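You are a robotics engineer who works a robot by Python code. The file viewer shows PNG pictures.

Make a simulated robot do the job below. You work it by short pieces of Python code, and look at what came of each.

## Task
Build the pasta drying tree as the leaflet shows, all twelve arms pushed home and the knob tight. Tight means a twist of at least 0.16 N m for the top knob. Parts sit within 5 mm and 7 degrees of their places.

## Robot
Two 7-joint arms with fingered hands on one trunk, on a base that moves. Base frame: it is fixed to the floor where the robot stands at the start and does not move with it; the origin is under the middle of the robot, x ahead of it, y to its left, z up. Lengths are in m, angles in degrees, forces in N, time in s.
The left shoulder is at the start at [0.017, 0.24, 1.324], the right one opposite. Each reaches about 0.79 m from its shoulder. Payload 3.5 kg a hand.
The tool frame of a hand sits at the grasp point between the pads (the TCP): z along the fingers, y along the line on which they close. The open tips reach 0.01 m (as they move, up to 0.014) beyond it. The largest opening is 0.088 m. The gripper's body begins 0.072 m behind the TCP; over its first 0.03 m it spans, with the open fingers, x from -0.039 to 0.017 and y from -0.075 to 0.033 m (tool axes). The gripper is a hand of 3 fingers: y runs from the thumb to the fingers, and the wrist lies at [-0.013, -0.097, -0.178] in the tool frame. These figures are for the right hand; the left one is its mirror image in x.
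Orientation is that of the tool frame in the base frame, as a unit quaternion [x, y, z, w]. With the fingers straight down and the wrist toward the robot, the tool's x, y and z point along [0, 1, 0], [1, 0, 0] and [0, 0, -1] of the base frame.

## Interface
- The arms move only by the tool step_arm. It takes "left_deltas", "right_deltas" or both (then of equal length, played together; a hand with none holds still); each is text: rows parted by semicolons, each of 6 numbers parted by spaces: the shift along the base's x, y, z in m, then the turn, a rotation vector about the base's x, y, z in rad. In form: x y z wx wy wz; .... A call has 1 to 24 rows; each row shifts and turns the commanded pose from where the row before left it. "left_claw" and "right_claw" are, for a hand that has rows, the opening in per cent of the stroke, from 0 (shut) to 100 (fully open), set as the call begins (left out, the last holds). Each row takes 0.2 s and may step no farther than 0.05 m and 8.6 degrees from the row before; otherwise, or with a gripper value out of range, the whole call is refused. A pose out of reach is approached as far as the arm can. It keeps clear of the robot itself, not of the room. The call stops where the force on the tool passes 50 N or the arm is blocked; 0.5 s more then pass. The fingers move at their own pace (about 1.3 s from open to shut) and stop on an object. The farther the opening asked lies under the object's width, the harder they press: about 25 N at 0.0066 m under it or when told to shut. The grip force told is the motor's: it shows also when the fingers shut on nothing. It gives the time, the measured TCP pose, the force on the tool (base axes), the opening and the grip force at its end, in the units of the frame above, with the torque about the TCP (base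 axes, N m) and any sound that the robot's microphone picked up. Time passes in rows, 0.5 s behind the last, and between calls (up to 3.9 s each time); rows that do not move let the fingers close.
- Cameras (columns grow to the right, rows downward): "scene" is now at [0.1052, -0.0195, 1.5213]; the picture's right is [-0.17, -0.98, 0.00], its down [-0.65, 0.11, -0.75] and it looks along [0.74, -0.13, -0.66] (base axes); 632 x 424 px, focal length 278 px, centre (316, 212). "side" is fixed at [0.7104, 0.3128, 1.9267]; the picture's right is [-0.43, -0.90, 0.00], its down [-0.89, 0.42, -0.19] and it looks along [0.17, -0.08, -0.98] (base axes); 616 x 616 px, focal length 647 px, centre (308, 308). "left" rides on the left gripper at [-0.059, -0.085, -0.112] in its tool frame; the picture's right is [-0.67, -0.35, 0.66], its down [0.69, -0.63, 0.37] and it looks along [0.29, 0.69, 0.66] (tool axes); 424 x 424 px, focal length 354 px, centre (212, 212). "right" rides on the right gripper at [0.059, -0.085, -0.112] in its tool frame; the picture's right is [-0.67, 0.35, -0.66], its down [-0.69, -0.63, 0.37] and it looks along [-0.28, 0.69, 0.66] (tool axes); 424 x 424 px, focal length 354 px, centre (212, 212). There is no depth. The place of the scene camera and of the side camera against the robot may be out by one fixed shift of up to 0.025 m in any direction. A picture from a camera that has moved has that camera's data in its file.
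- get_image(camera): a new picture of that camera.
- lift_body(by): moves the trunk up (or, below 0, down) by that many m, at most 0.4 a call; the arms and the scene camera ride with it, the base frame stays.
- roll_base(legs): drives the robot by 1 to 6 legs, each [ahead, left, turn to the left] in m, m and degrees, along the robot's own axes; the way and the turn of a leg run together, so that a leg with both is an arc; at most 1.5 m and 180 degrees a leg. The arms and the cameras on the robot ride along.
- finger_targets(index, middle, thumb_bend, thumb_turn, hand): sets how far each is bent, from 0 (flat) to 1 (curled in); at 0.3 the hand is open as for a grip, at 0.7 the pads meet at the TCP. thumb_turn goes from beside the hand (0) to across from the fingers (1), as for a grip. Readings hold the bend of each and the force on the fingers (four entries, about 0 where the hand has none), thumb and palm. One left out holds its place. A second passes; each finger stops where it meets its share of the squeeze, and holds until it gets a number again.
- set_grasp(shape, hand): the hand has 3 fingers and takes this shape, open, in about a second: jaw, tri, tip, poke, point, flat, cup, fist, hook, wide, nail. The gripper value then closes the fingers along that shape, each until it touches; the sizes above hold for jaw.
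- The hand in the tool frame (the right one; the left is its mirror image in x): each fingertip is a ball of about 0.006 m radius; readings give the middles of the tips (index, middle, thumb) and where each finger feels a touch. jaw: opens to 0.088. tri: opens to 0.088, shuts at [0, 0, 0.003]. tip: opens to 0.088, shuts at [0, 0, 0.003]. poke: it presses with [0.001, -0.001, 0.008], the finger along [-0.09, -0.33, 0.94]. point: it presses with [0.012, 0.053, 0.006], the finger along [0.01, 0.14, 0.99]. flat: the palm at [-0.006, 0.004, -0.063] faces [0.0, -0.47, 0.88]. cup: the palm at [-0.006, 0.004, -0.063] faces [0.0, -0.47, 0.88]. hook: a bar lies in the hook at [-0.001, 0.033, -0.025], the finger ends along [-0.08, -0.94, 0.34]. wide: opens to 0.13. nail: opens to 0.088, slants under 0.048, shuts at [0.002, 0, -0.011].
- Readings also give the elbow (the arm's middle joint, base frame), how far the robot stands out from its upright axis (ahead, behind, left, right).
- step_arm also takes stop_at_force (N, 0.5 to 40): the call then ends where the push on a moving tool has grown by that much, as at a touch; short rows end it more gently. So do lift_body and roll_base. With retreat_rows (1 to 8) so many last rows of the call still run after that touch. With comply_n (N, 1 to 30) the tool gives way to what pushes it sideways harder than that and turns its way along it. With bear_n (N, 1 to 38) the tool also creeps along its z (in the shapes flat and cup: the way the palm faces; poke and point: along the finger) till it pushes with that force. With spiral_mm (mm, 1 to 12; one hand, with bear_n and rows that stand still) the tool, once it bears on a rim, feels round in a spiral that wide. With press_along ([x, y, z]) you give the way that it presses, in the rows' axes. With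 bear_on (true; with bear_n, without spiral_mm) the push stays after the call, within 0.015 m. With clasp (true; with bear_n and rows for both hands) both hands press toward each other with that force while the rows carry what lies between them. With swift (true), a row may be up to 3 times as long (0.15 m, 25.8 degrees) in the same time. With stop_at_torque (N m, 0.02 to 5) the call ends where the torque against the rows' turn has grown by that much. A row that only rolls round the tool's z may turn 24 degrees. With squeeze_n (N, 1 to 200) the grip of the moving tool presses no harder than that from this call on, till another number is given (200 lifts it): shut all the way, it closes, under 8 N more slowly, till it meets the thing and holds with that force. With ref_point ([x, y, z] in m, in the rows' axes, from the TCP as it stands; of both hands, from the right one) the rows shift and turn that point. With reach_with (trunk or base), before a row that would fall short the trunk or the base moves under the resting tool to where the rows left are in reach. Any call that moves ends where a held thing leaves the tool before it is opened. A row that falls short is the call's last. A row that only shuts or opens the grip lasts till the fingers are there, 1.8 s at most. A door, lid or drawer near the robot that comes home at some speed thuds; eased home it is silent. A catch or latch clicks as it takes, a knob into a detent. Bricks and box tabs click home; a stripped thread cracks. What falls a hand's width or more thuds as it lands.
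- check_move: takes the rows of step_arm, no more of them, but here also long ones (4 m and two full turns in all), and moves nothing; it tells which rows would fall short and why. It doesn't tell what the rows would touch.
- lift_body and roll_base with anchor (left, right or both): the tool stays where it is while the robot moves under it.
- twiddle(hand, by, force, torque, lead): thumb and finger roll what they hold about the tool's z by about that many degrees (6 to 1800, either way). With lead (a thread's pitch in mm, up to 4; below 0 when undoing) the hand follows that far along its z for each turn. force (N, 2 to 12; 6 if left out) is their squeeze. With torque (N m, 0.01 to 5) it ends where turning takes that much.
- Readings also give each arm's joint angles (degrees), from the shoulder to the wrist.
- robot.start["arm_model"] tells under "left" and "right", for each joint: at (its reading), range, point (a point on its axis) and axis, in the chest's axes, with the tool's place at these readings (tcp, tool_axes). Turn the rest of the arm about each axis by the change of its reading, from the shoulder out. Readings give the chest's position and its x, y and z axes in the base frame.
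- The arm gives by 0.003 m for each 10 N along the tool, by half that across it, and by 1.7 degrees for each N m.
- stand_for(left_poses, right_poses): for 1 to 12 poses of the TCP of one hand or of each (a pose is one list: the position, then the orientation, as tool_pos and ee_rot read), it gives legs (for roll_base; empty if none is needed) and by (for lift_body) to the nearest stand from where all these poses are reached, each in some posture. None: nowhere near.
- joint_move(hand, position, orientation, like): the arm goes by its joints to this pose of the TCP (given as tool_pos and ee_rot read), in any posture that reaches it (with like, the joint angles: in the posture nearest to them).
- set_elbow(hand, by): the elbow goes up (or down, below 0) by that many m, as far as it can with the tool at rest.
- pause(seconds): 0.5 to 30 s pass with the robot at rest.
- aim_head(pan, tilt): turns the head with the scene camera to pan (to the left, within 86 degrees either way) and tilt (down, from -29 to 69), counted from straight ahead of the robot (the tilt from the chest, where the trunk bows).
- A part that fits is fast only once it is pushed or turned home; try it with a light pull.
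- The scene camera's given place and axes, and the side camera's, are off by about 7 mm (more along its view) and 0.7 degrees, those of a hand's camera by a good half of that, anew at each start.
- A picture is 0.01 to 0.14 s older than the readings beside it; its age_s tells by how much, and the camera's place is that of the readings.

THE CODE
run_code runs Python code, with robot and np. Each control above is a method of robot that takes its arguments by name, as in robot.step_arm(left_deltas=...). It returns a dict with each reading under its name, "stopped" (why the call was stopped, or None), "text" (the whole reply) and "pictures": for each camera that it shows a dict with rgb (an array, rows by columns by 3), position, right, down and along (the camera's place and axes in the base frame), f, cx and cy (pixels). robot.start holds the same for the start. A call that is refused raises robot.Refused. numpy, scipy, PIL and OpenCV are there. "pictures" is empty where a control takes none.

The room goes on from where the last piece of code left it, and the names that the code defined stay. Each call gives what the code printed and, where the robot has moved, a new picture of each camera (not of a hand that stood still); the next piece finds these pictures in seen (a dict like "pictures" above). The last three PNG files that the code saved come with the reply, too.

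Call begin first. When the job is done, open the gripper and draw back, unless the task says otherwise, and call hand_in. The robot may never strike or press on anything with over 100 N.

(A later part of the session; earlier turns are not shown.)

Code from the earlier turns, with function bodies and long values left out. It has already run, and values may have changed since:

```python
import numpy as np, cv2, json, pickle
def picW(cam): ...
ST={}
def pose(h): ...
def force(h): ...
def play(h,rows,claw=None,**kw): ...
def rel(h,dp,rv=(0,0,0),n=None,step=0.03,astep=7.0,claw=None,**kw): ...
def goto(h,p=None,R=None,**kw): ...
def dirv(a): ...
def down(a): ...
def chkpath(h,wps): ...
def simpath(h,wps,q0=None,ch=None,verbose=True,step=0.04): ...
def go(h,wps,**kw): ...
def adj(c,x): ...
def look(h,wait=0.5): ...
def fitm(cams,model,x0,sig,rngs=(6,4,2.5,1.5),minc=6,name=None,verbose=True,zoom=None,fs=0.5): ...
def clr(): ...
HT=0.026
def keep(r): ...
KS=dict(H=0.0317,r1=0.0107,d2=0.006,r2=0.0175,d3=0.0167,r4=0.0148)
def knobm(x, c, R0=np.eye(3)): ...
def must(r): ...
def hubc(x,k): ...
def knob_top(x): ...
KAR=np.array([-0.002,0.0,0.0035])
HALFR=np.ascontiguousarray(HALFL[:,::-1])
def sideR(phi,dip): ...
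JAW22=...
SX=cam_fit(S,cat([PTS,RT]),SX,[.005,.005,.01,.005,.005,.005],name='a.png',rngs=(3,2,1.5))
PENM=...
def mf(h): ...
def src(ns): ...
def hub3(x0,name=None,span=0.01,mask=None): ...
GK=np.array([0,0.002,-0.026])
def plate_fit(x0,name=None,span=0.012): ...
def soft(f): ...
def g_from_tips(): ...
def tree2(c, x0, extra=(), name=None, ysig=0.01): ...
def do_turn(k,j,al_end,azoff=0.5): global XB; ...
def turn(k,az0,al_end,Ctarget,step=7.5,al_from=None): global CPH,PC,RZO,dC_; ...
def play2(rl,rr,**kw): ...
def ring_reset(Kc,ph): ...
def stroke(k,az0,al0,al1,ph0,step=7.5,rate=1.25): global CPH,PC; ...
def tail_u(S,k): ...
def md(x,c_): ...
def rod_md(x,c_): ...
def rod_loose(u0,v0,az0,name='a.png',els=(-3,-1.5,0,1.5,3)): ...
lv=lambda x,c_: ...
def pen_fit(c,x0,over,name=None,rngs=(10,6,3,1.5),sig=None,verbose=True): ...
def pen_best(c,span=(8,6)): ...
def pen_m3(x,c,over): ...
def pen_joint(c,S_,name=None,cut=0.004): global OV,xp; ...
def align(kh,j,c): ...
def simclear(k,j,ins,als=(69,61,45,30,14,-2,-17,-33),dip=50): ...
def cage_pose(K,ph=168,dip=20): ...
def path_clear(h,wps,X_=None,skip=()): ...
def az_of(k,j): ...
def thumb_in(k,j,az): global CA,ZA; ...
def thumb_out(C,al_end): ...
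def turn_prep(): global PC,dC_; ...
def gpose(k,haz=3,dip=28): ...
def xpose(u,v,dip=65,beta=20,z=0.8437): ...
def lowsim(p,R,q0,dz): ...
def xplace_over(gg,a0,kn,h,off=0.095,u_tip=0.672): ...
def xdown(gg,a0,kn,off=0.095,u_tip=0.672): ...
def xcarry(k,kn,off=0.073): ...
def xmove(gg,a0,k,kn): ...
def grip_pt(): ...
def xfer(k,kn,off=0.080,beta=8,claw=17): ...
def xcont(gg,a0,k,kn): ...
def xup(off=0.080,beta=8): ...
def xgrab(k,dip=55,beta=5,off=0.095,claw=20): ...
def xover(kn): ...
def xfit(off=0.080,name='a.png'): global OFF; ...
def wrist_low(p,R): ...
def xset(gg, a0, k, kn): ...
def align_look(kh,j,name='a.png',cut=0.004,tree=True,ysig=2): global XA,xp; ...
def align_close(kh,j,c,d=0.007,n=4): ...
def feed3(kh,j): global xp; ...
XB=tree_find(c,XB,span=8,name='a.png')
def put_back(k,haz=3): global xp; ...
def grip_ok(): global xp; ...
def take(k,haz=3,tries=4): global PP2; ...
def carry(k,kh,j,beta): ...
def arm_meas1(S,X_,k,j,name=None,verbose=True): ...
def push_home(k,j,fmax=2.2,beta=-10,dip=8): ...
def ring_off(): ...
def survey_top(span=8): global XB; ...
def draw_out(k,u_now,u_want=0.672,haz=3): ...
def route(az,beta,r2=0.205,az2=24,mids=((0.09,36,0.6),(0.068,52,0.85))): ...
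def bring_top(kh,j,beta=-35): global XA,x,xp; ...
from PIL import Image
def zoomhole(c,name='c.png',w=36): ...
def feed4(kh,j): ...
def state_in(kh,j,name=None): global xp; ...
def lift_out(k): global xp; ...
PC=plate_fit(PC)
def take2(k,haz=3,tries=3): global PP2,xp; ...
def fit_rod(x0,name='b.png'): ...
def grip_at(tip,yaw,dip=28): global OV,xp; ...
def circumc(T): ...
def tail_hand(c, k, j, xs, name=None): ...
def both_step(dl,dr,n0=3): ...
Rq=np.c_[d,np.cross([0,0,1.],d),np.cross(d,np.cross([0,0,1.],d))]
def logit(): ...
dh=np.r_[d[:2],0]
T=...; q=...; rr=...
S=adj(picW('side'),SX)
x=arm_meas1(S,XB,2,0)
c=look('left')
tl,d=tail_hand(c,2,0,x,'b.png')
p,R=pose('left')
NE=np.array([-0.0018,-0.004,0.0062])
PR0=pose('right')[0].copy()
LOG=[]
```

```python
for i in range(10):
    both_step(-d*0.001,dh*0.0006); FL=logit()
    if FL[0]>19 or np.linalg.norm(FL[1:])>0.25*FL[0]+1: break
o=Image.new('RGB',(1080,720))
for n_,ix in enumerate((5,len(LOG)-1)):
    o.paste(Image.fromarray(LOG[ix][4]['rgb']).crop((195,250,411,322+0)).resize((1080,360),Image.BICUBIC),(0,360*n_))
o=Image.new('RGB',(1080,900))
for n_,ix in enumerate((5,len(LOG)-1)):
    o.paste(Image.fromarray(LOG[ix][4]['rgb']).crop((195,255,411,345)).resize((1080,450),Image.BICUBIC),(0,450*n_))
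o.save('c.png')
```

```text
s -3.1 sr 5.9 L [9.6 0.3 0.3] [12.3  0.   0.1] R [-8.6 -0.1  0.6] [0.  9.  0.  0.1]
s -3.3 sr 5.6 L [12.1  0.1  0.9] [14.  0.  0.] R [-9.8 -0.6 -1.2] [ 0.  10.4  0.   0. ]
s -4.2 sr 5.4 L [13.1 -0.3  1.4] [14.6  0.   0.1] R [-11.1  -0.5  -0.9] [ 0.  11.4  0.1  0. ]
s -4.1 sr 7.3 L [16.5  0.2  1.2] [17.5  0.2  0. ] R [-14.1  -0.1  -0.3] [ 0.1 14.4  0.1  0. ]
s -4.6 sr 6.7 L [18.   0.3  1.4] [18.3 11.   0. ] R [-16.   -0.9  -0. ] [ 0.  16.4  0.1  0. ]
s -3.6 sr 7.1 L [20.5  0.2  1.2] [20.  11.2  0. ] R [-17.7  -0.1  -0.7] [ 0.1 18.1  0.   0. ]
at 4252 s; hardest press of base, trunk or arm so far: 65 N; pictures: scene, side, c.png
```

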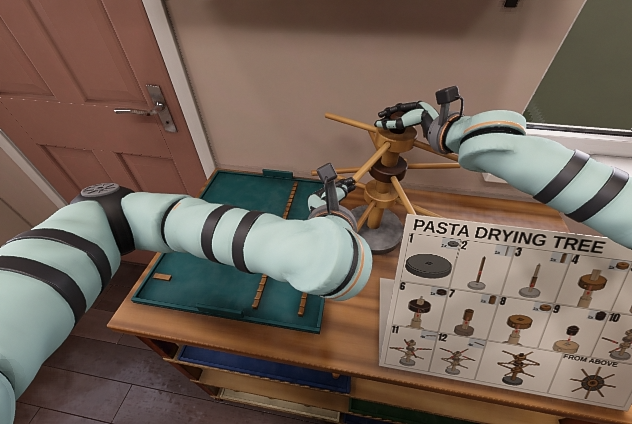

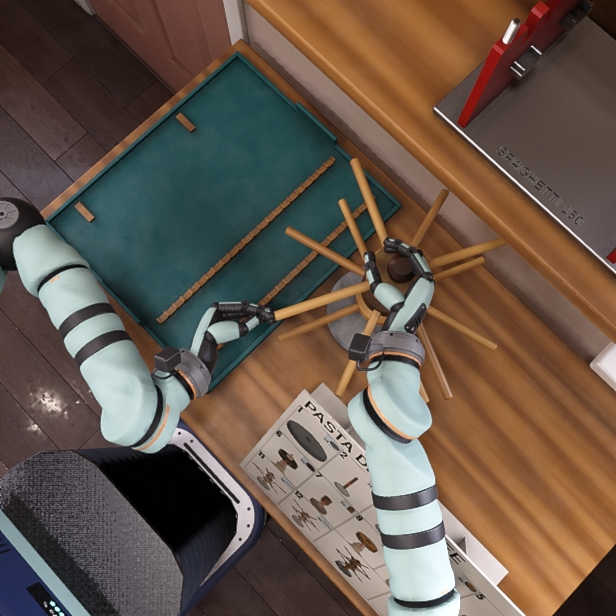

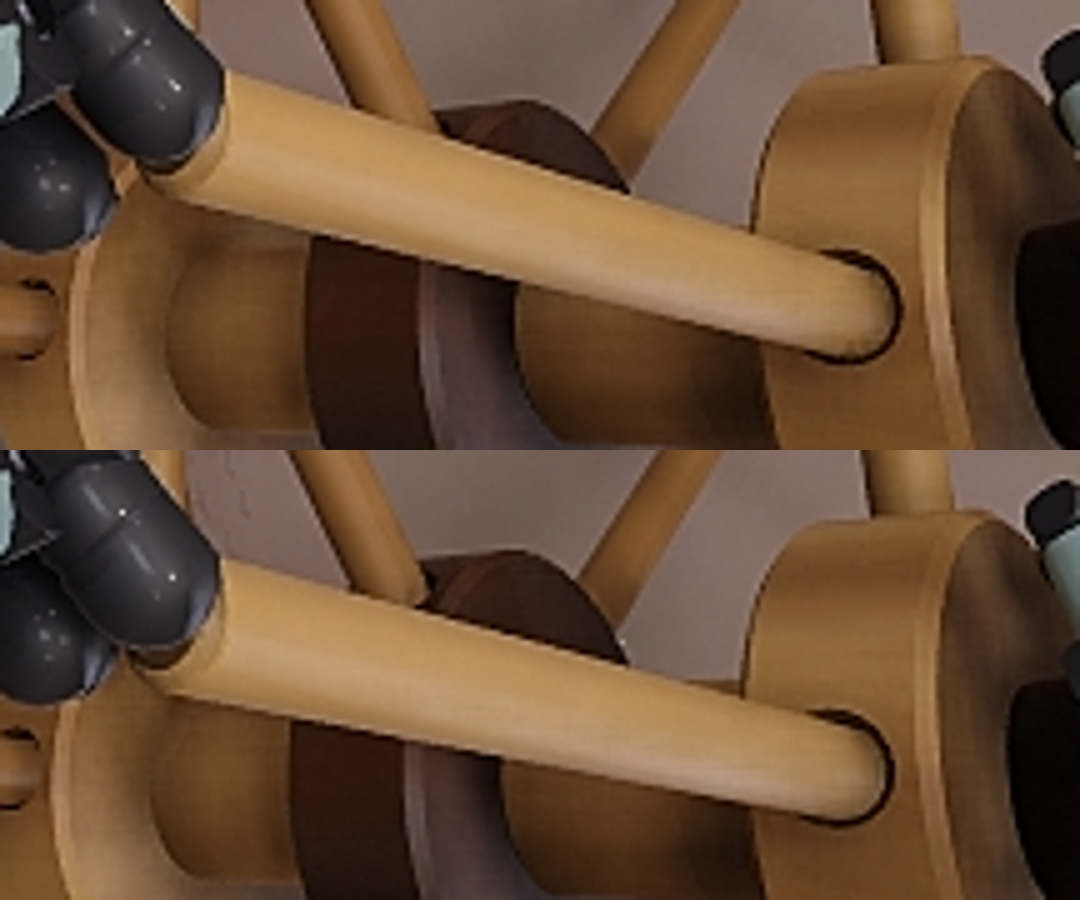

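```python
for i in range(4): both_step(d*0.003,-dh*0.0028,n0=1)
soft(lambda: rel('left',d*0.02,n=5)); print(force('left').round(1),ST['right_finger forces'])
soft(lambda: rel('left',[0.03,0.005,0.0],n=3,claw=21,squeeze_n=200,stop_at_force=3))
ring_off()
c=look('left'); c['mask']=JAW22; XB=tree2(c,XB,name='a.png'); print(XB.round(4)); XB[3:5]=0
S=adj(picW('side'),SX); S['far']=True; S.pop('mask',None); arm_meas1(S,XB,2,0,'b.png')
```

```text
[-0.5  0.4  0.3] [0.0, 0.1, 0.0, 0.0, 0.0, 0.0]
ring off (0.031, (0, np.float64(0.25), 0.016))
[   0.5493    0.1911   -0.0024   -0.0061   -0.003  -656.0652]
arm 2 0 az 63.8 az-hole -0.2 r 0.1650
at 4269 s; hardest press of base, trunk or arm so far: 65 N; pictures: scene, right, left, side, a.png, b.png
```

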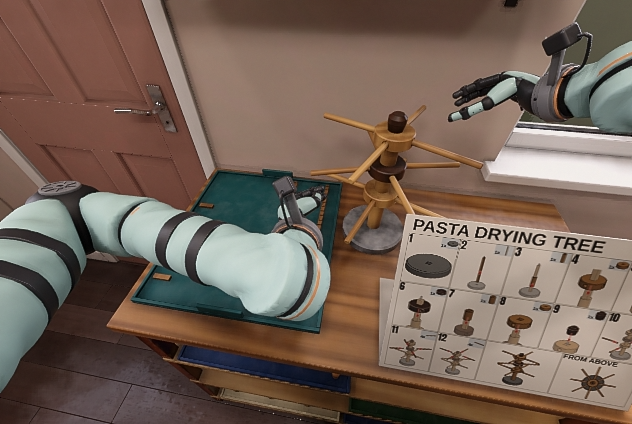

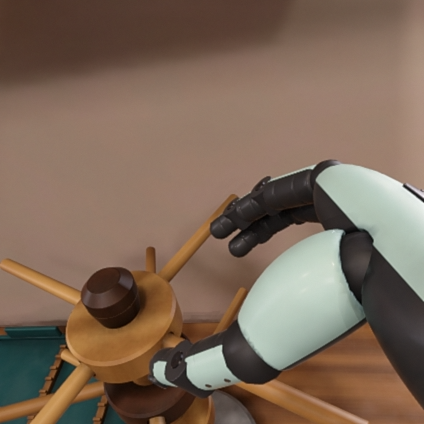

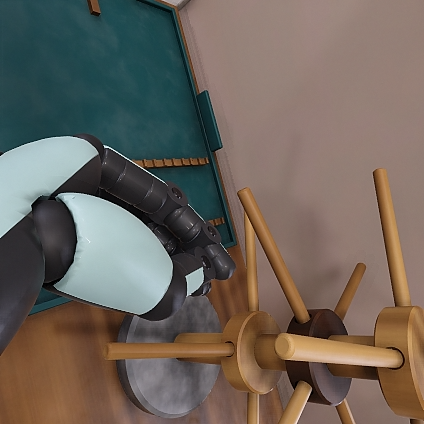

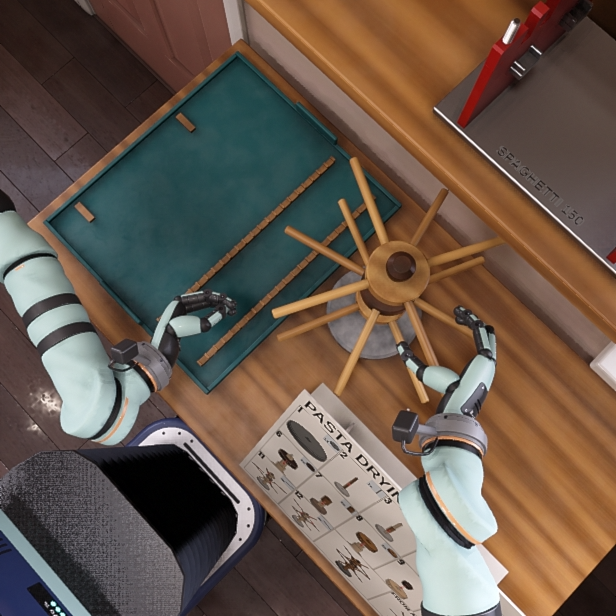

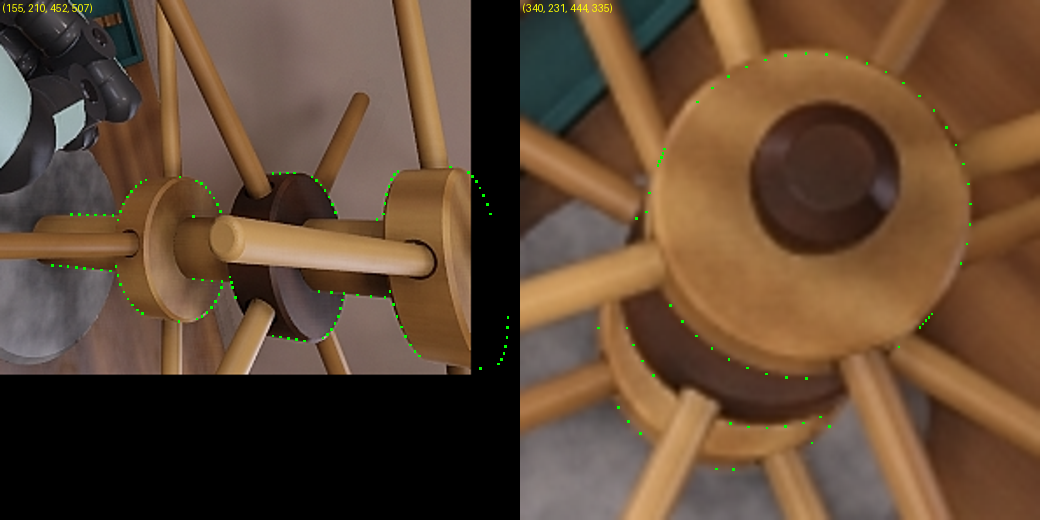

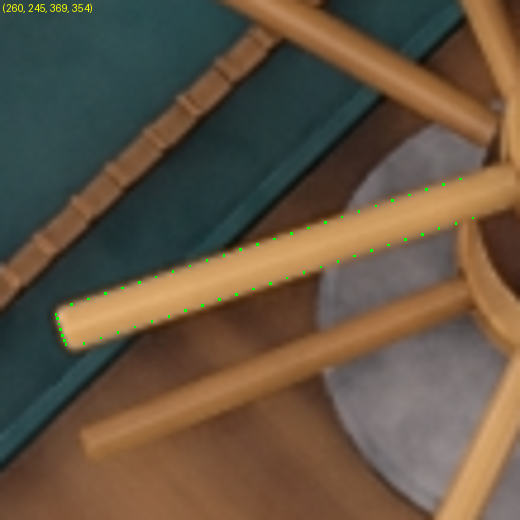

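```python
print({k:v for k,v in ST.items() if k.startswith('left_') and k not in('left_joint angles',)})
r=keep(robot.step_arm(left_deltas='0 0 0 0 0 0; '*7+'0 0 0 0 0 0',left_claw=60,squeeze_n=200)); print(r['text'])
```

```text
{'left_tool_pos': [0.9042, 0.3366, 1.1034], 'left_ee_rot': [-0.388, -0.614, 0.635, -0.264], 'left_wrist_force': [-0.4, -0.6, 0.5], 'left_mean force': [-0.18, 0.04, -0.02], 'left_wrist_torque': [0.02, 0.03, 0.02], 'left_opening': 0.0099, 'left_grasp_force': 0.0, 'left_shape': 'jaw', 'left_bend': [0.75, 0.75, 0.78, 1.0], 'left_finger forces': [0.0, 0.1, 0.0, 0.0, 0.1, 0.1], 'left_fingertips': [[-0.0055, -0.0029, -0.0036], [0.01, -0.0012, -0.0047], [-0.0004, 0.008, -0.0048]], 'left_elbow': [1.129, 0.5812, 1.1487]}
clock: 4274.1
left_tool_pos: [0.9042, 0.3366, 1.1034]
left_ee_rot: [-0.388, -0.614, 0.635, -0.264]
left_wrist_force: [-0.1, 0.1, -0.6]
left_mean force: [0.08, -0.1, 0.18]
left_wrist_torque: [0.01, -0.01, -0.01]
left_opening: 0.0516
left_grasp_force: 0.2
left_shape: jaw
left_bend: [0.46, 0.46, 0.48, 1.0]
left_finger forces: [0.1, 0.0, 0.0, 0.0, 0.0, 0.0]
left_fingertips: [[-0.0052, 0.0317, 0.0031], [0.0092, 0.032, 0.003], [0.0006, -0.0331, 0.0025]]
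left_joint angles: [65.9, 43.8, -72.1, 136.5, 132.1, 137.3, -21.3]
left_elbow: [1.129, 0.5812, 1.1487]
right_tool_pos: [0.7598, 0.1475, 1.1997]
right_ee_rot: [0.887, 0.029, 0.461, -0.014]
right_wrist_force: [0.4, -0.4, 0.3]
right_mean force: [0.02, 0.16, -0.04]
right_wrist_torque: [0.02, 0.02, -0.05]
right_opening: 0.0608
right_grasp_force: 0.1
right_shape: jaw
right_bend: [0.42, 0.42, 0.43, 0.99]
right_finger forces: [0.0, 0.0, 0.0, 0.0, 0.0, 0.1]
right_fingertips: [[0.0057, 0.0366, 0.0027], [-0.009, 0.0364, 0.0026], [0.0003, -0.0367, 0.0017]]
right_joint angles: [81.8, 68.1, -65.2, 102.8, 75.9, -42.2, 114.1]
right_elbow: [0.3402, 0.3549, 1.2742]
left joints allow a turn about the tool's z of: [270.0, -90.0]
trunk travel left (down, up): [-0.302, 0.153]
robot x, y, heading: [0.6775, 0.7454, -70.9]
stands out: [0.646, 0.239, 0.431, 0.515]
chest position: [0.676, 0.7551, 1.2264]
chest axes: [[0.3209, -0.9448, -0.0658], [0.9469, 0.3216, 0.0005], [0.0207, -0.0624, 0.9978]]
head pan, tilt: [10.0, 42.0]
hardest press of base, trunk or arm so far: 65 N
stops so far: 4
at 4274 s; hardest press of base, trunk or arm so far: 65 N; pictures: scene, left, side
```

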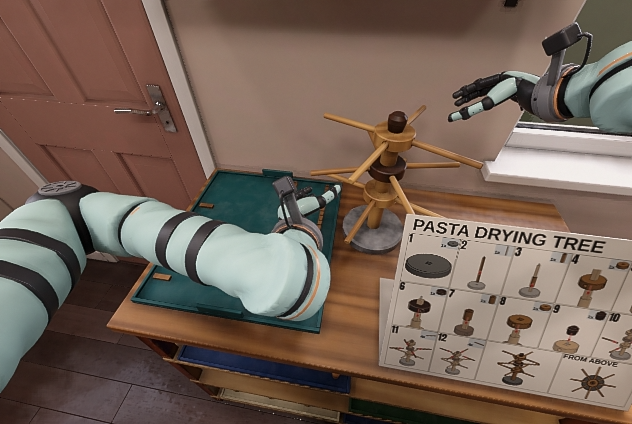

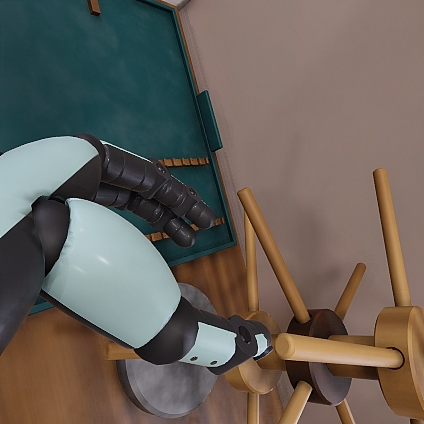

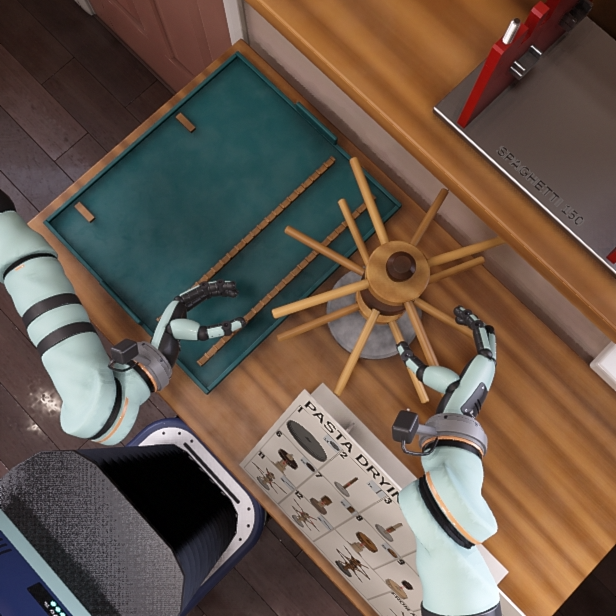

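```python
src(['hubknob3','knobm','torque','turn','do_turn'])
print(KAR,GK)
must(rel('left',[0.03,0.0,0.0],n=2,claw=21,stop_at_force=3))
```

```text
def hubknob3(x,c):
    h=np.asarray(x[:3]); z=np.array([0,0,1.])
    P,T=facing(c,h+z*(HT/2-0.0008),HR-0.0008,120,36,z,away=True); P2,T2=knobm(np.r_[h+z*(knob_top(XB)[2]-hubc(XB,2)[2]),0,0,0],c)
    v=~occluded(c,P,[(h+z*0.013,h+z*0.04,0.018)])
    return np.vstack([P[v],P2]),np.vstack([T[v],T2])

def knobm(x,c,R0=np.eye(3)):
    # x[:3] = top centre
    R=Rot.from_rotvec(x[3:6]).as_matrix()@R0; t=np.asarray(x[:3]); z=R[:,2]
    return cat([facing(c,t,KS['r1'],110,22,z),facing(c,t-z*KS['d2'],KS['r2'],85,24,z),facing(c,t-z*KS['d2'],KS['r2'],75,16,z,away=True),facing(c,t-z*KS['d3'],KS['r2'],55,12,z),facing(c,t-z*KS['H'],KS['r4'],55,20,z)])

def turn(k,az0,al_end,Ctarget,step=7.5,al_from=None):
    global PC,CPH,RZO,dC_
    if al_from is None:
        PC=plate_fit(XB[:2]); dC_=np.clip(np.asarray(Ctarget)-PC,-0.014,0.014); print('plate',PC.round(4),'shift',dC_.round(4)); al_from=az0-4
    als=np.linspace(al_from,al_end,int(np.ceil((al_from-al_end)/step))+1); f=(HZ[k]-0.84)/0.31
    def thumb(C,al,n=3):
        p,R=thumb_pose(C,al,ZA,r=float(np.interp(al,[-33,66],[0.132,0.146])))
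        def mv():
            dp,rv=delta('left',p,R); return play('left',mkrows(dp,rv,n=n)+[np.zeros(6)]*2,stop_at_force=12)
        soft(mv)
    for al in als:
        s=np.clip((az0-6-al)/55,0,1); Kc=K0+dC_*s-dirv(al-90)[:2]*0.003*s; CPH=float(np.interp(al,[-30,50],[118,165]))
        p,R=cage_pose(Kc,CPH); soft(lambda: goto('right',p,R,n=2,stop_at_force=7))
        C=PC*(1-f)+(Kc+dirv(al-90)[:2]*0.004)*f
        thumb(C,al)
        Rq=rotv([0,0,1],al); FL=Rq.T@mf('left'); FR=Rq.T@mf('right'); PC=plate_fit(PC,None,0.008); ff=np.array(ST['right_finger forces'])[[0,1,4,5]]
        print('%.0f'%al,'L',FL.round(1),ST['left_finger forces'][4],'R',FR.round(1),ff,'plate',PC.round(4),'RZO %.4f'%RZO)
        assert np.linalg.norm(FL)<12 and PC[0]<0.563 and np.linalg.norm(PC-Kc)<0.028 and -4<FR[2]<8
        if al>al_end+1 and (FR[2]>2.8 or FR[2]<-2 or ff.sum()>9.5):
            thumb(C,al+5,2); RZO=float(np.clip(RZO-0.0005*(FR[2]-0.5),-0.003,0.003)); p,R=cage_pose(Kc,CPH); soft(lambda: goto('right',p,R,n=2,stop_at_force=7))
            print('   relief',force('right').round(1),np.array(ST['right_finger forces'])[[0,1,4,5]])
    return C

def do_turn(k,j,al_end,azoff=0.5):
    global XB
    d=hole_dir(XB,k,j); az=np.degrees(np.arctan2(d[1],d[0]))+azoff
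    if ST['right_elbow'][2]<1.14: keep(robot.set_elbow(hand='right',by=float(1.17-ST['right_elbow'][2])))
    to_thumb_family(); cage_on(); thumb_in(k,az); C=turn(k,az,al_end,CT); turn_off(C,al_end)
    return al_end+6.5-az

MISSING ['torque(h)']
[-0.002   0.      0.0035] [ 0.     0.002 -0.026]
at 4276 s; hardest press of base, trunk or arm so far: 65 N; pictures: scene, left, side
```

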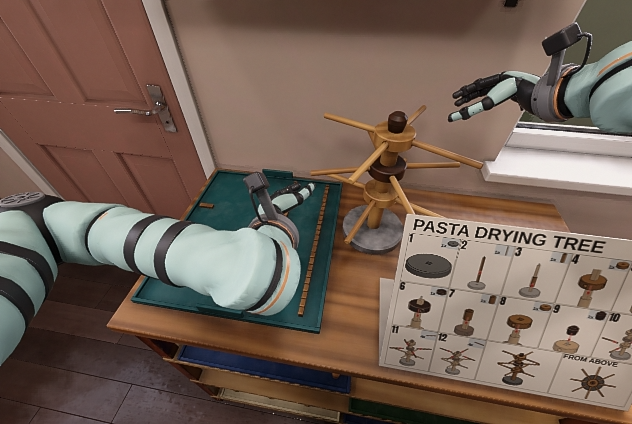

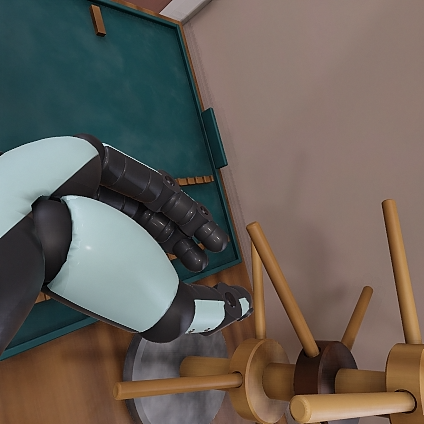

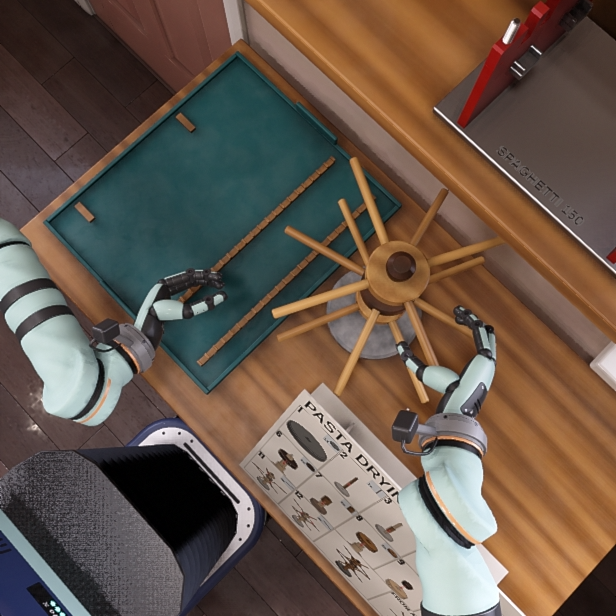

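```python
print(KS,knob_top(XB),HT)
def pinch_pose(K,ph,z,dip=22):
    R=sideR(ph,dip); return np.r_[np.asarray(K)[:2],z]-R@np.array([-0.002,0,0.0]),R
ph=165; hb=hubc(XB,2); p,R=cage_pose(hb,ph)
must(go('right',[(p+dirv(ph)*0.06+[0,0,0.02],R),(p+dirv(ph)*0.049+[0,0,0.004],R)],claw=100,stop_at_force=3))
xk=hub3(hb+[0.0,0,0.004],'c.png'); print('knob',(xk-hb).round(4)); ktz=xk[2]+knob_top(XB)[2]-hb[2]; print('knob top z (right hand)',ktz,'hub top',xk[2]+HT/2); clr()
```

```text
{'H': 0.0317, 'r1': 0.0107, 'd2': 0.006, 'r2': 0.0175, 'd3': 0.0167, 'r4': 0.0148} [0.5493 0.1911 1.1548] 0.026
knob [-0.0001  0.0008  0.0041]
knob top z (right hand) 1.1588864044941694 hub top 1.1266864044941693
left {'counter': 0.237, 'wall': 0.375, 'shelf': 0.32, 'leaf': 0.139, 'tray': 0.203, 'post': 0.148} elbow [0.98 0.55 1.14]
right {'counter': 0.304, 'wall': 0.173, 'shelf': 0.164, 'leaf': 0.064, 'tray': 0.304, 'post': 0.0} elbow [0.17 0.53 1.19]
at 4280 s; hardest press of base, trunk or arm so far: 65 N; pictures: scene, right, side, c.png
```

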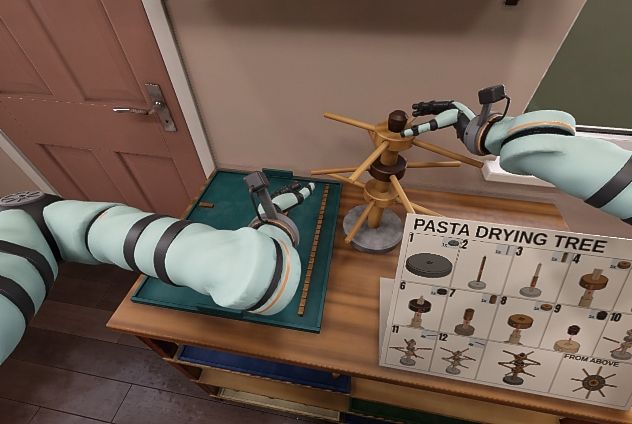

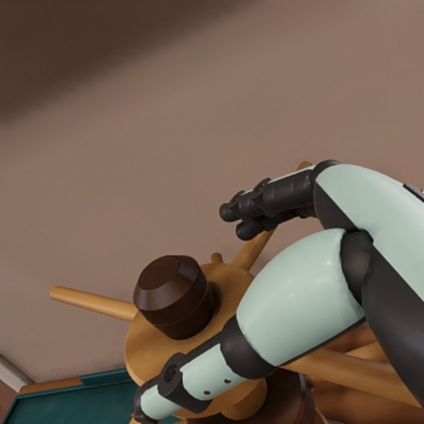

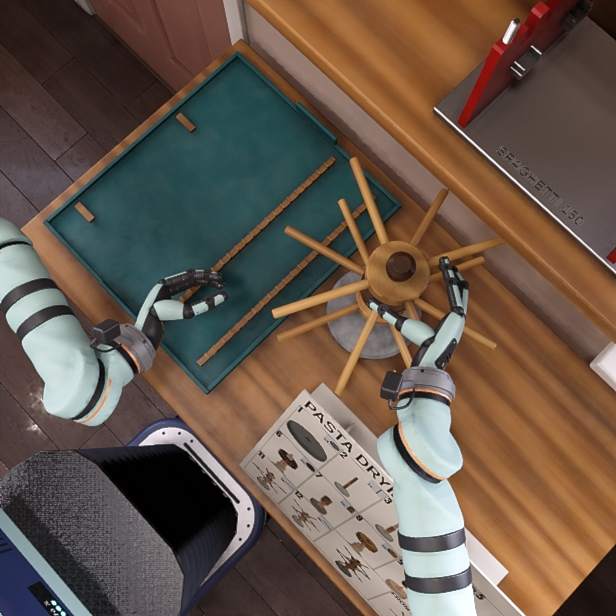

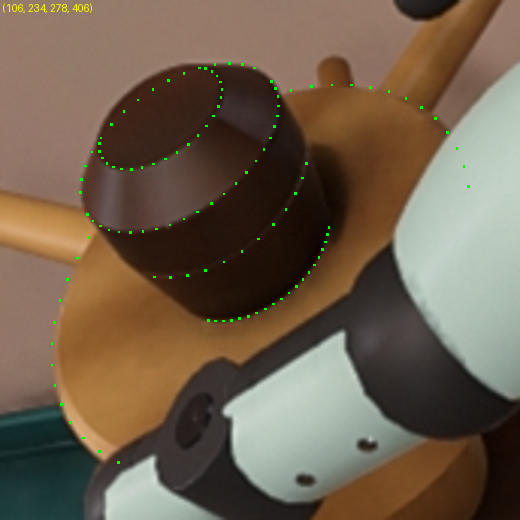

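```python
KP=xk[:2].copy(); ZP=ktz-0.0125
def pinch_pose(K,ph,z,dip=22):
    R=sideR(ph,dip); return np.r_[np.asarray(K)[:2],z]-R@np.array([-0.002,0,0.001]),R
p,R=pinch_pose(KP,165,ZP); print(path_clear('right',[(p,R),pinch_pose(KP,140,ZP)]))
must(goto('right',p,R,n=8,claw=62,squeeze_n=200,stop_at_force=2))
def tq(n=4):
    L=[];Fs=[]
    for i in range(n):
        keep(robot.pause(seconds=0.5)); F=mf('right'); T_=np.array(ST['right_wrist_torque'])[2]; rr=pose('right')[0][:2]-KP
        L.append(T_+rr[0]*F[1]-rr[1]*F[0]); Fs.append(F)
    return float(np.mean(L)),np.mean(Fs,0)
print('free',tq(5))
must(rel('right',[0,0,0],n=7,claw=0,squeeze_n=6)); print(ST['right_finger forces'],ST['right_opening'],tq(2))
must(rel('right',[0,0,0],n=5,claw=0,squeeze_n=15)); print(ST['right_finger forces'],ST['right_opening'],ST['right_fingertips'],tq(3))
```

```text
(0.022, (0, np.float64(1.0), 0.016))
free (0.013993208597614128, array([ 0.1529, -0.0536,  0.018 ]))
[2.2, 1.9, 0.0, 0.0, 3.9, 0.0] 0.0291 (0.004607034444399445, array([-0.0529, -0.2671,  0.02  ]))
[0.6, 1.3, 0.1, 0.0, 1.7, 0.0] 0.0147 [[0.0048, 0.0069, 0.0023], [-0.0091, 0.0119, 0.0035], [0.0013, -0.0096, 0.0008]] (0.006448445916759788, array([ 1.4348, -0.6693,  0.8467]))
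at 4293 s; hardest press of base, trunk or arm so far: 65 N; pictures: scene, right, side
```

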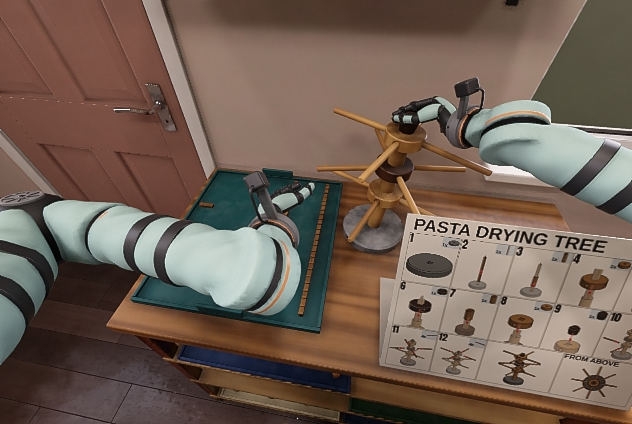

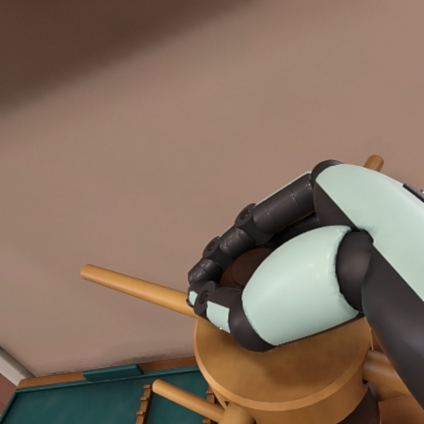

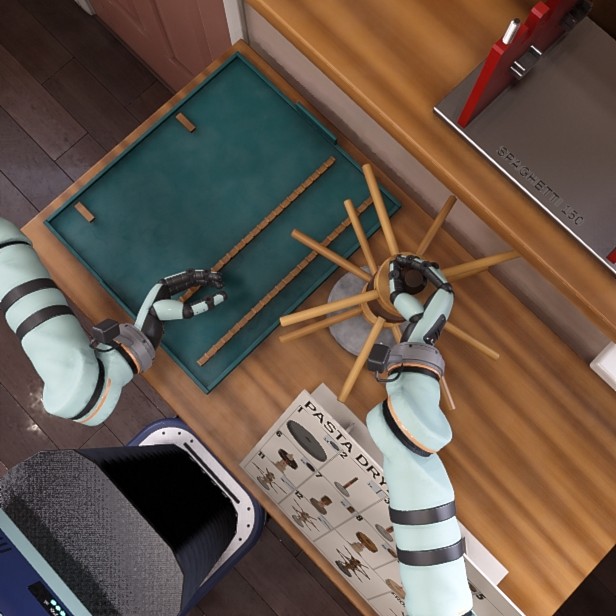

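```python
print(plate_fit(PC),PC)
for i in range(4):
    soft(lambda: play('right',[np.r_[-dirv(165)*0.0025,0,0,0]]*2+[np.zeros(6)]*3,stop_at_force=4))
    print(mf('right').round(1),ST['right_finger forces'],ST['right_opening'],ST['right_fingertips'])
print(plate_fit(PC))
```

```text
[0.5502 0.1932] [0.5504 0.1936]
[ 1.2 -0.6  0.9] [0.0, 2.0, 0.0, 0.0, 1.2, 0.0] 0.0016 [[0.0054, 0.003, 0.0026], [-0.01, 0.0058, 0.0034], [0.0002, -0.0052, 0.001]]
[ 0.7 -0.5  0.4] [0.0, 1.3, 0.1, 0.1, 1.1, 0.0] 0.001 [[0.0058, 0.0031, 0.0035], [-0.009, 0.0053, 0.0032], [-0.0003, -0.0044, 0.0009]]
[ 0.2 -0.  -0. ] [0.0, 0.6, 0.1, 0.1, 0.6, 0.0] 0.0004 [[0.0057, 0.0032, 0.0026], [-0.0085, 0.0039, 0.0028], [-0.0003, -0.0044, 0.0009]]
[-0.1 -0.   0.2] [0.1, 0.2, 0.1, 0.0, 0.2, 0.1] 0.0003 [[0.0057, 0.0032, 0.0026], [-0.0085, 0.0039, 0.0028], [-0.0003, -0.0044, 0.0009]]
[0.5502 0.1932]
at 4298 s; hardest press of base, trunk or arm so far: 65 N; pictures: scene, right, side
```

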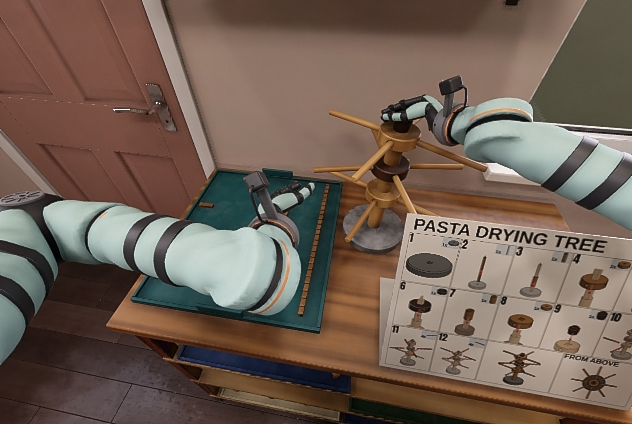

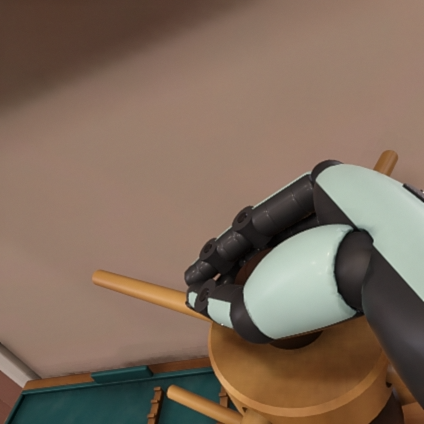

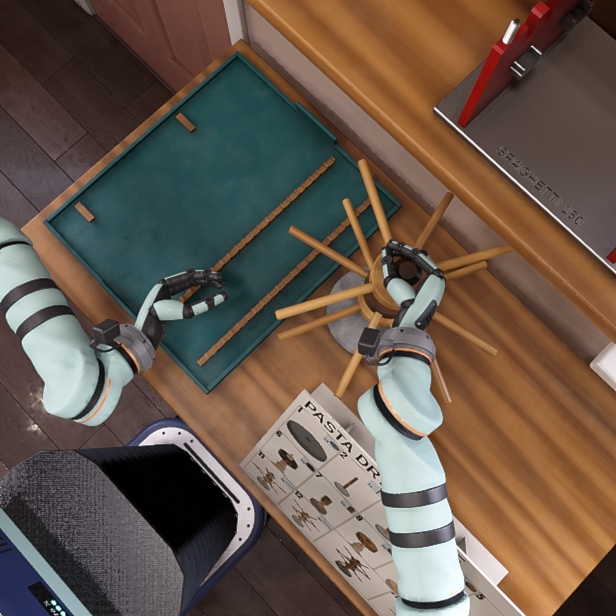

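```python
soft(lambda: rel('right',-dirv(165)*0.004,n=4))
for cl in (8,16,30,62): soft(lambda: rel('right',[0,0,0],n=4,claw=cl,squeeze_n=200))
p,R=cage_pose(KP,165)
soft(lambda: go('right',[(p+dirv(165)*0.049+[0,0,0.004],R)],claw=100,step=0.01,stop_at_force=3))
xk=hub3(xk,'c.png'); print((xk-hb).round(4),plate_fit(PC))
```

```text
[-0.0016  0.0006  0.0043] [0.5501 0.1932]
at 4307 s; hardest press of base, trunk or arm so far: 65 N; pictures: scene, right, side, c.png
```

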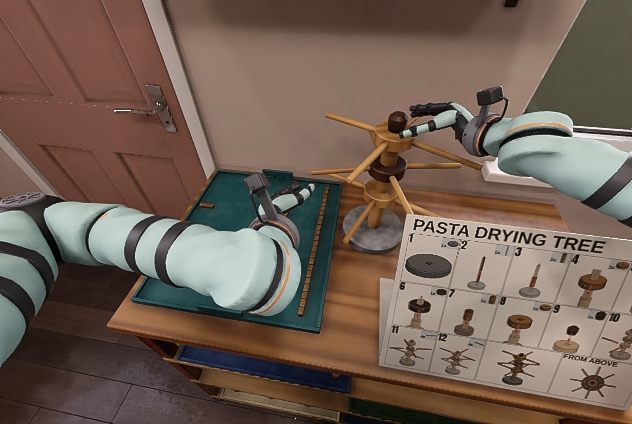

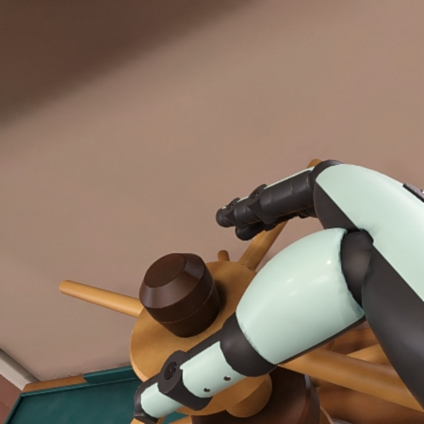

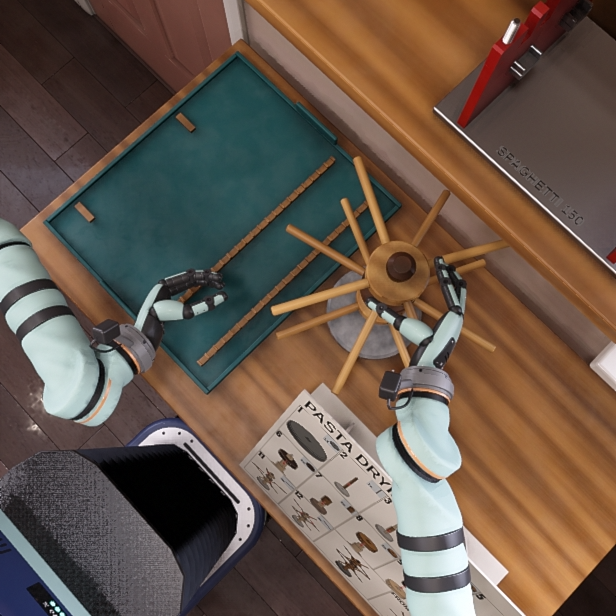

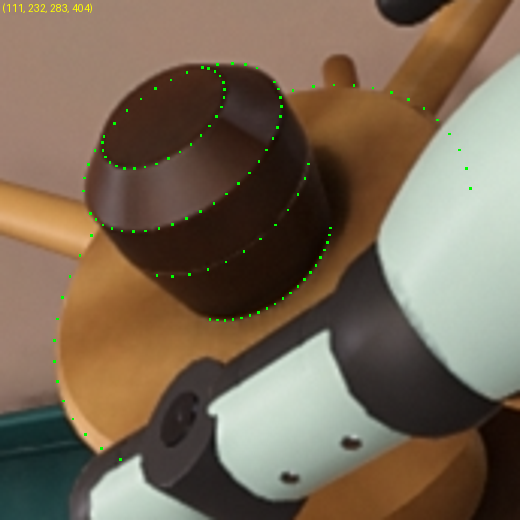

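```python
print(down(0).round(2),down(30).round(2)); print(sideR(165,90).round(2))
KP=xk[:2].copy(); ktz=xk[2]+knob_top(XB)[2]-hb[2]; KT=np.r_[KP,ktz]
def top_pose(ph,dz=0):
    R=sideR(ph,90); return KT-[0,0,0.0115]-R@KAR+[0,0,dz],R
p0_,R0_=pose('right')
for ph in (165,150,135):
    w=[(p0_+[-0.01,0.01,0.03],R0_),(np.r_[KP+dirv(ph)[:2]*0.03,1.195],sideR(ph,55)),top_pose(ph,0.03),top_pose(ph),top_pose(ph-25)]
    print(ph,chkpath('right',w)[:150],path_clear('right',w)); simpath('right',w)
```

```text
[[-0.  1.  0.]
 [ 1.  0.  0.]
 [ 0.  0. -1.]] [[-0.5   0.87  0.  ]
 [ 0.87  0.5   0.  ]
 [ 0.    0.   -1.  ]]
[[ 0.97 -0.26  0.  ]
 [-0.26 -0.97 -0.  ]
 [ 0.    0.   -1.  ]]
165 every row is in reach
right fingertips at the last pose, as now bent (base frame): [[0.842, 0.087, 1.148], [0.828, 0.089, 1.148], [0.872, 0.179, 1.149 (0.031, (4, np.float64(0.6), 0.016))
   [0.516 0.212 1.181] [ 70.  56. -57.  98.  53. -32. 127.] err 0.000 0.0 {'counter': 0.324, 'wall': 0.185, 'shelf': 0.151, 'leaf': 0.091, 'tray': 0.335, 'post': 0.029} elbow [0.16 0.54 1.21]
   [0.519 0.199 1.195] [ 94.  51. -70.  85.  87. -66. 108.] err 0.000 0.0 {'counter': 0.349, 'wall': 0.171, 'shelf': 0.091, 'leaf': 0.128, 'tray': 0.34, 'post': 0.035} elbow [0.22 0.51 1.3 ]
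   [0.55  0.191 1.181] [107.  27. -80.  56. 101. -96.  98.] err 0.000 0.0 {'counter': 0.349, 'wall': 0.16, 'shelf': 0.05, 'leaf': 0.162, 'tray': 0.328, 'post': 0.038} elbow [0.36 0.48 1.33]
   [0.55  0.191 1.151] [105.  27. -81.  59.  98. -94.  99.] err 0.000 0.0 {'counter': 0.319, 'wall': 0.16, 'shelf': 0.063, 'leaf': 0.149, 'tray': 0.299, 'post': 0.009} elbow [0.35 0.48 1.31]
   [0.549 0.19  1.151] [ 108.   16.  -85.   41.  106. -108.  121.] err 0.000 0.0 {'counter': 0.319, 'wall': 0.163, 'shelf': 0.051, 'leaf': 0.155, 'tray': 0.295, 'post': 0.007} elbow [0.41 0.49 1.31]
150 every row is in reach
right fingertips at the last pose, as now bent (base frame): [[0.831, 0.092, 1.148], [0.817, 0.097, 1.148], [0.884, 0.172, 1.149 (0.031, (3, np.float64(1.0), 0.016))
   [0.516 0.212 1.181] [ 70.  56. -57.  98.  53. -32. 127.] err 0.000 0.0 {'counter': 0.324, 'wall': 0.185, 'shelf': 0.151, 'leaf': 0.091, 'tray': 0.335, 'post': 0.029} elbow [0.16 0.54 1.21]
   [0.522 0.207 1.195] [ 96.  48. -70.  90.  81. -81. 134.] err 0.000 0.0 {'counter': 0.348, 'wall': 0.184, 'shelf': 0.099, 'leaf': 0.129, 'tray': 0.339, 'post': 0.034} elbow [0.23 0.5  1.3 ]
   [0.549 0.191 1.181] [ 107.   20.  -77.   47.  101. -108.  112.] err 0.000 0.0 {'counter': 0.349, 'wall': 0.164, 'shelf': 0.043, 'leaf': 0.163, 'tray': 0.326, 'post': 0.037} elbow [0.39 0.49 1.32]
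   [0.549 0.191 1.151] [ 105.   21.  -78.   50.   99. -106.  114.] err 0.000 0.0 {'counter': 0.319, 'wall': 0.164, 'shelf': 0.057, 'leaf': 0.156, 'tray': 0.297, 'post': 0.009} elbow [0.38 0.48 1.3 ]
   [0.549 0.19  1.151] [ 109.    1.  -80.   12.  103. -115.  123.] err 0.001 0.9 {'counter': 0.319, 'wall': 0.169, 'shelf': 0.041, 'leaf': 0.164, 'tray': 0.294, 'post': 0.005} elbow [0.49 0.51 1.29]
135 right hand would fall short: row 5 (row 5: the arm is stretched; short by 0.002 m and 17.0 degrees; no clear posture reaches the last pose from here;  (0.033, (3, np.float64(1.0), 0.016))
   [0.516 0.212 1.181] [ 70.  56. -57.  98.  53. -32. 127.] err 0.000 0.0 {'counter': 0.324, 'wall': 0.185, 'shelf': 0.151, 'leaf': 0.091, 'tray': 0.335, 'post': 0.029} elbow [0.16 0.54 1.21]
   [0.527 0.213 1.195] [ 98.  43. -71.  90.  83. -99. 157.] err 0.000 0.0 {'counter': 0.346, 'wall': 0.187, 'shelf': 0.095, 'leaf': 0.121, 'tray': 0.337, 'post': 0.032} elbow [0.26 0.49 1.3 ]
   [0.549 0.19  1.181] [ 109.   10.  -73.   30.  100. -118.  122.] err 0.000 0.1 {'counter': 0.349, 'wall': 0.17, 'shelf': 0.031, 'leaf': 0.167, 'tray': 0.324, 'post': 0.036} elbow [0.44 0.5  1.31]
   [0.549 0.19  1.151] [ 105.   12.  -75.   34.   99. -116.  125.] err 0.000 0.0 {'counter': 0.319, 'wall': 0.17, 'shelf': 0.047, 'leaf': 0.165, 'tray': 0.295, 'post': 0.006} elbow [0.43 0.49 1.3 ]
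   [0.548 0.19  1.151] [ 109.   -0.  -77.   11.  103. -120.  139.] err 0.006 6.6 {'counter': 0.318, 'wall': 0.179, 'shelf': 0.042, 'leaf': 0.171, 'tray': 0.293, 'post': 0.004} elbow [0.49 0.51 1.29]
at 4307 s; hardest press of base, trunk or arm so far: 65 N; pictures: scene, side
```

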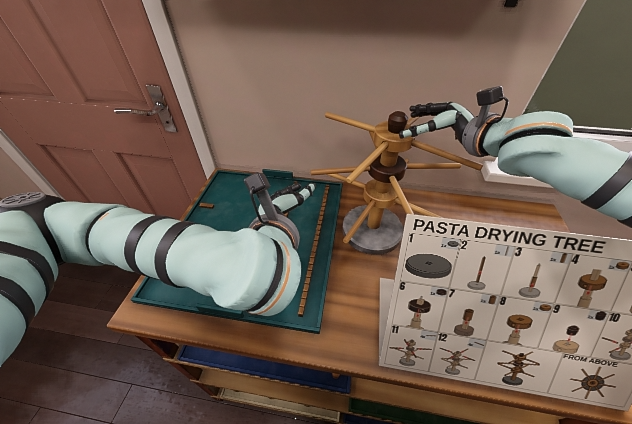

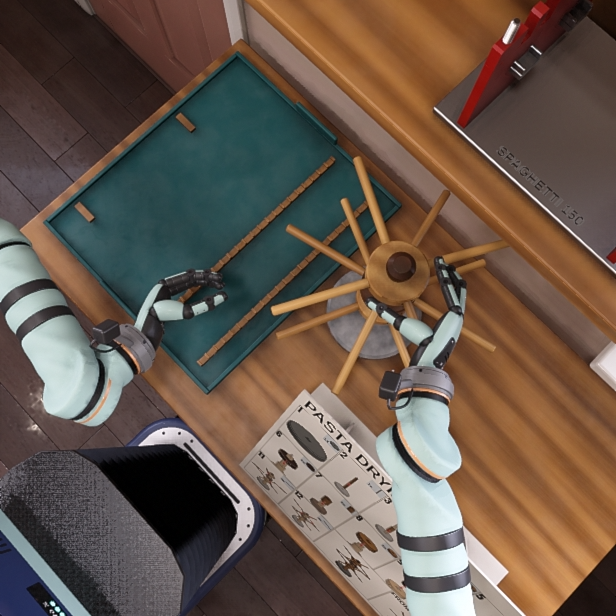

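```python
ph=175
w=[(p0_+[-0.01,0.01,0.03],R0_),(np.r_[KP+dirv(ph)[:2]*0.03,1.192],sideR(ph,55)),top_pose(ph,0.024)]
t=chkpath('right',w+[top_pose(ph),top_pose(ph-25)]); print(t[:80],path_clear('right',w)); assert 'every row' in t; simpath('right',w+[top_pose(ph),top_pose(ph-25)])
must(go('right',w[:2],claw=70,stop_at_force=3)); clr()
must(go('right',w[2:],claw=66,stop_at_force=3)); clr()
c=look('right'); c['mask']=HALFR
xx=fitm([c],knobm,np.r_[KT,0,0,0],[.004,.004,.002,.003,.003,.001],rngs=(10,6,3,1.5),minc=4,name='b.png'); print(xx[:3]-KT)
```

```text
every row is in reach
right fingertips at the last pose, as now bent (base frame (0.042, (0, np.float64(0.33), 0.016))
   [0.516 0.212 1.181] [ 70.  56. -57.  98.  53. -32. 127.] err 0.000 0.0 {'counter': 0.324, 'wall': 0.185, 'shelf': 0.151, 'leaf': 0.091, 'tray': 0.335, 'post': 0.029} elbow [0.16 0.54 1.21]
   [0.518 0.194 1.192] [ 92.  50. -67.  80.  96. -60.  88.] err 0.000 0.0 {'counter': 0.348, 'wall': 0.164, 'shelf': 0.073, 'leaf': 0.125, 'tray': 0.34, 'post': 0.034} elbow [0.22 0.51 1.29]
   [0.55  0.191 1.175] [106.  30. -80.  60.  99. -89.  87.] err 0.000 0.0 {'counter': 0.343, 'wall': 0.16, 'shelf': 0.053, 'leaf': 0.159, 'tray': 0.323, 'post': 0.033} elbow [0.34 0.48 1.33]
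   [0.55  0.191 1.151] [104.  30. -81.  62.  97. -87.  88.] err 0.000 0.0 {'counter': 0.319, 'wall': 0.16, 'shelf': 0.064, 'leaf': 0.146, 'tray': 0.3, 'post': 0.009} elbow [0.33 0.48 1.31]
   [0.549 0.191 1.151] [ 108.   21.  -87.   50.  104. -101.  113.] err 0.000 0.0 {'counter': 0.319, 'wall': 0.161, 'shelf': 0.057, 'leaf': 0.15, 'tray': 0.297, 'post': 0.009} elbow [0.39 0.49 1.32]
left {'counter': 0.236, 'wall': 0.377, 'shelf': 0.322, 'leaf': 0.138, 'tray': 0.202, 'post': 0.15} elbow [0.99 0.55 1.14]
right {'counter': 0.359, 'wall': 0.166, 'shelf': 0.076, 'leaf': 0.162, 'tray': 0.349, 'post': 0.046} elbow [0.22 0.51 1.31]
left {'counter': 0.236, 'wall': 0.376, 'shelf': 0.322, 'leaf': 0.138, 'tray': 0.202, 'post': 0.15} elbow [0.99 0.55 1.14]
right {'counter': 0.343, 'wall': 0.163, 'shelf': 0.056, 'leaf': 0.156, 'tray': 0.322, 'post': 0.031} elbow [0.34 0.49 1.34]
fit [ 0.5476  0.1919  1.1565 -0.0009 -0.0098 -0.    ] sd [0.0002 0.0003 0.0005 0.0032 0.0052 0.001 ] n 61 med|r| 0.18 inl 0.89
[-0.0001  0.0003 -0.0026]
at 4313 s; hardest press of base, trunk or arm so far: 65 N; pictures: scene, right, side, b.png
```

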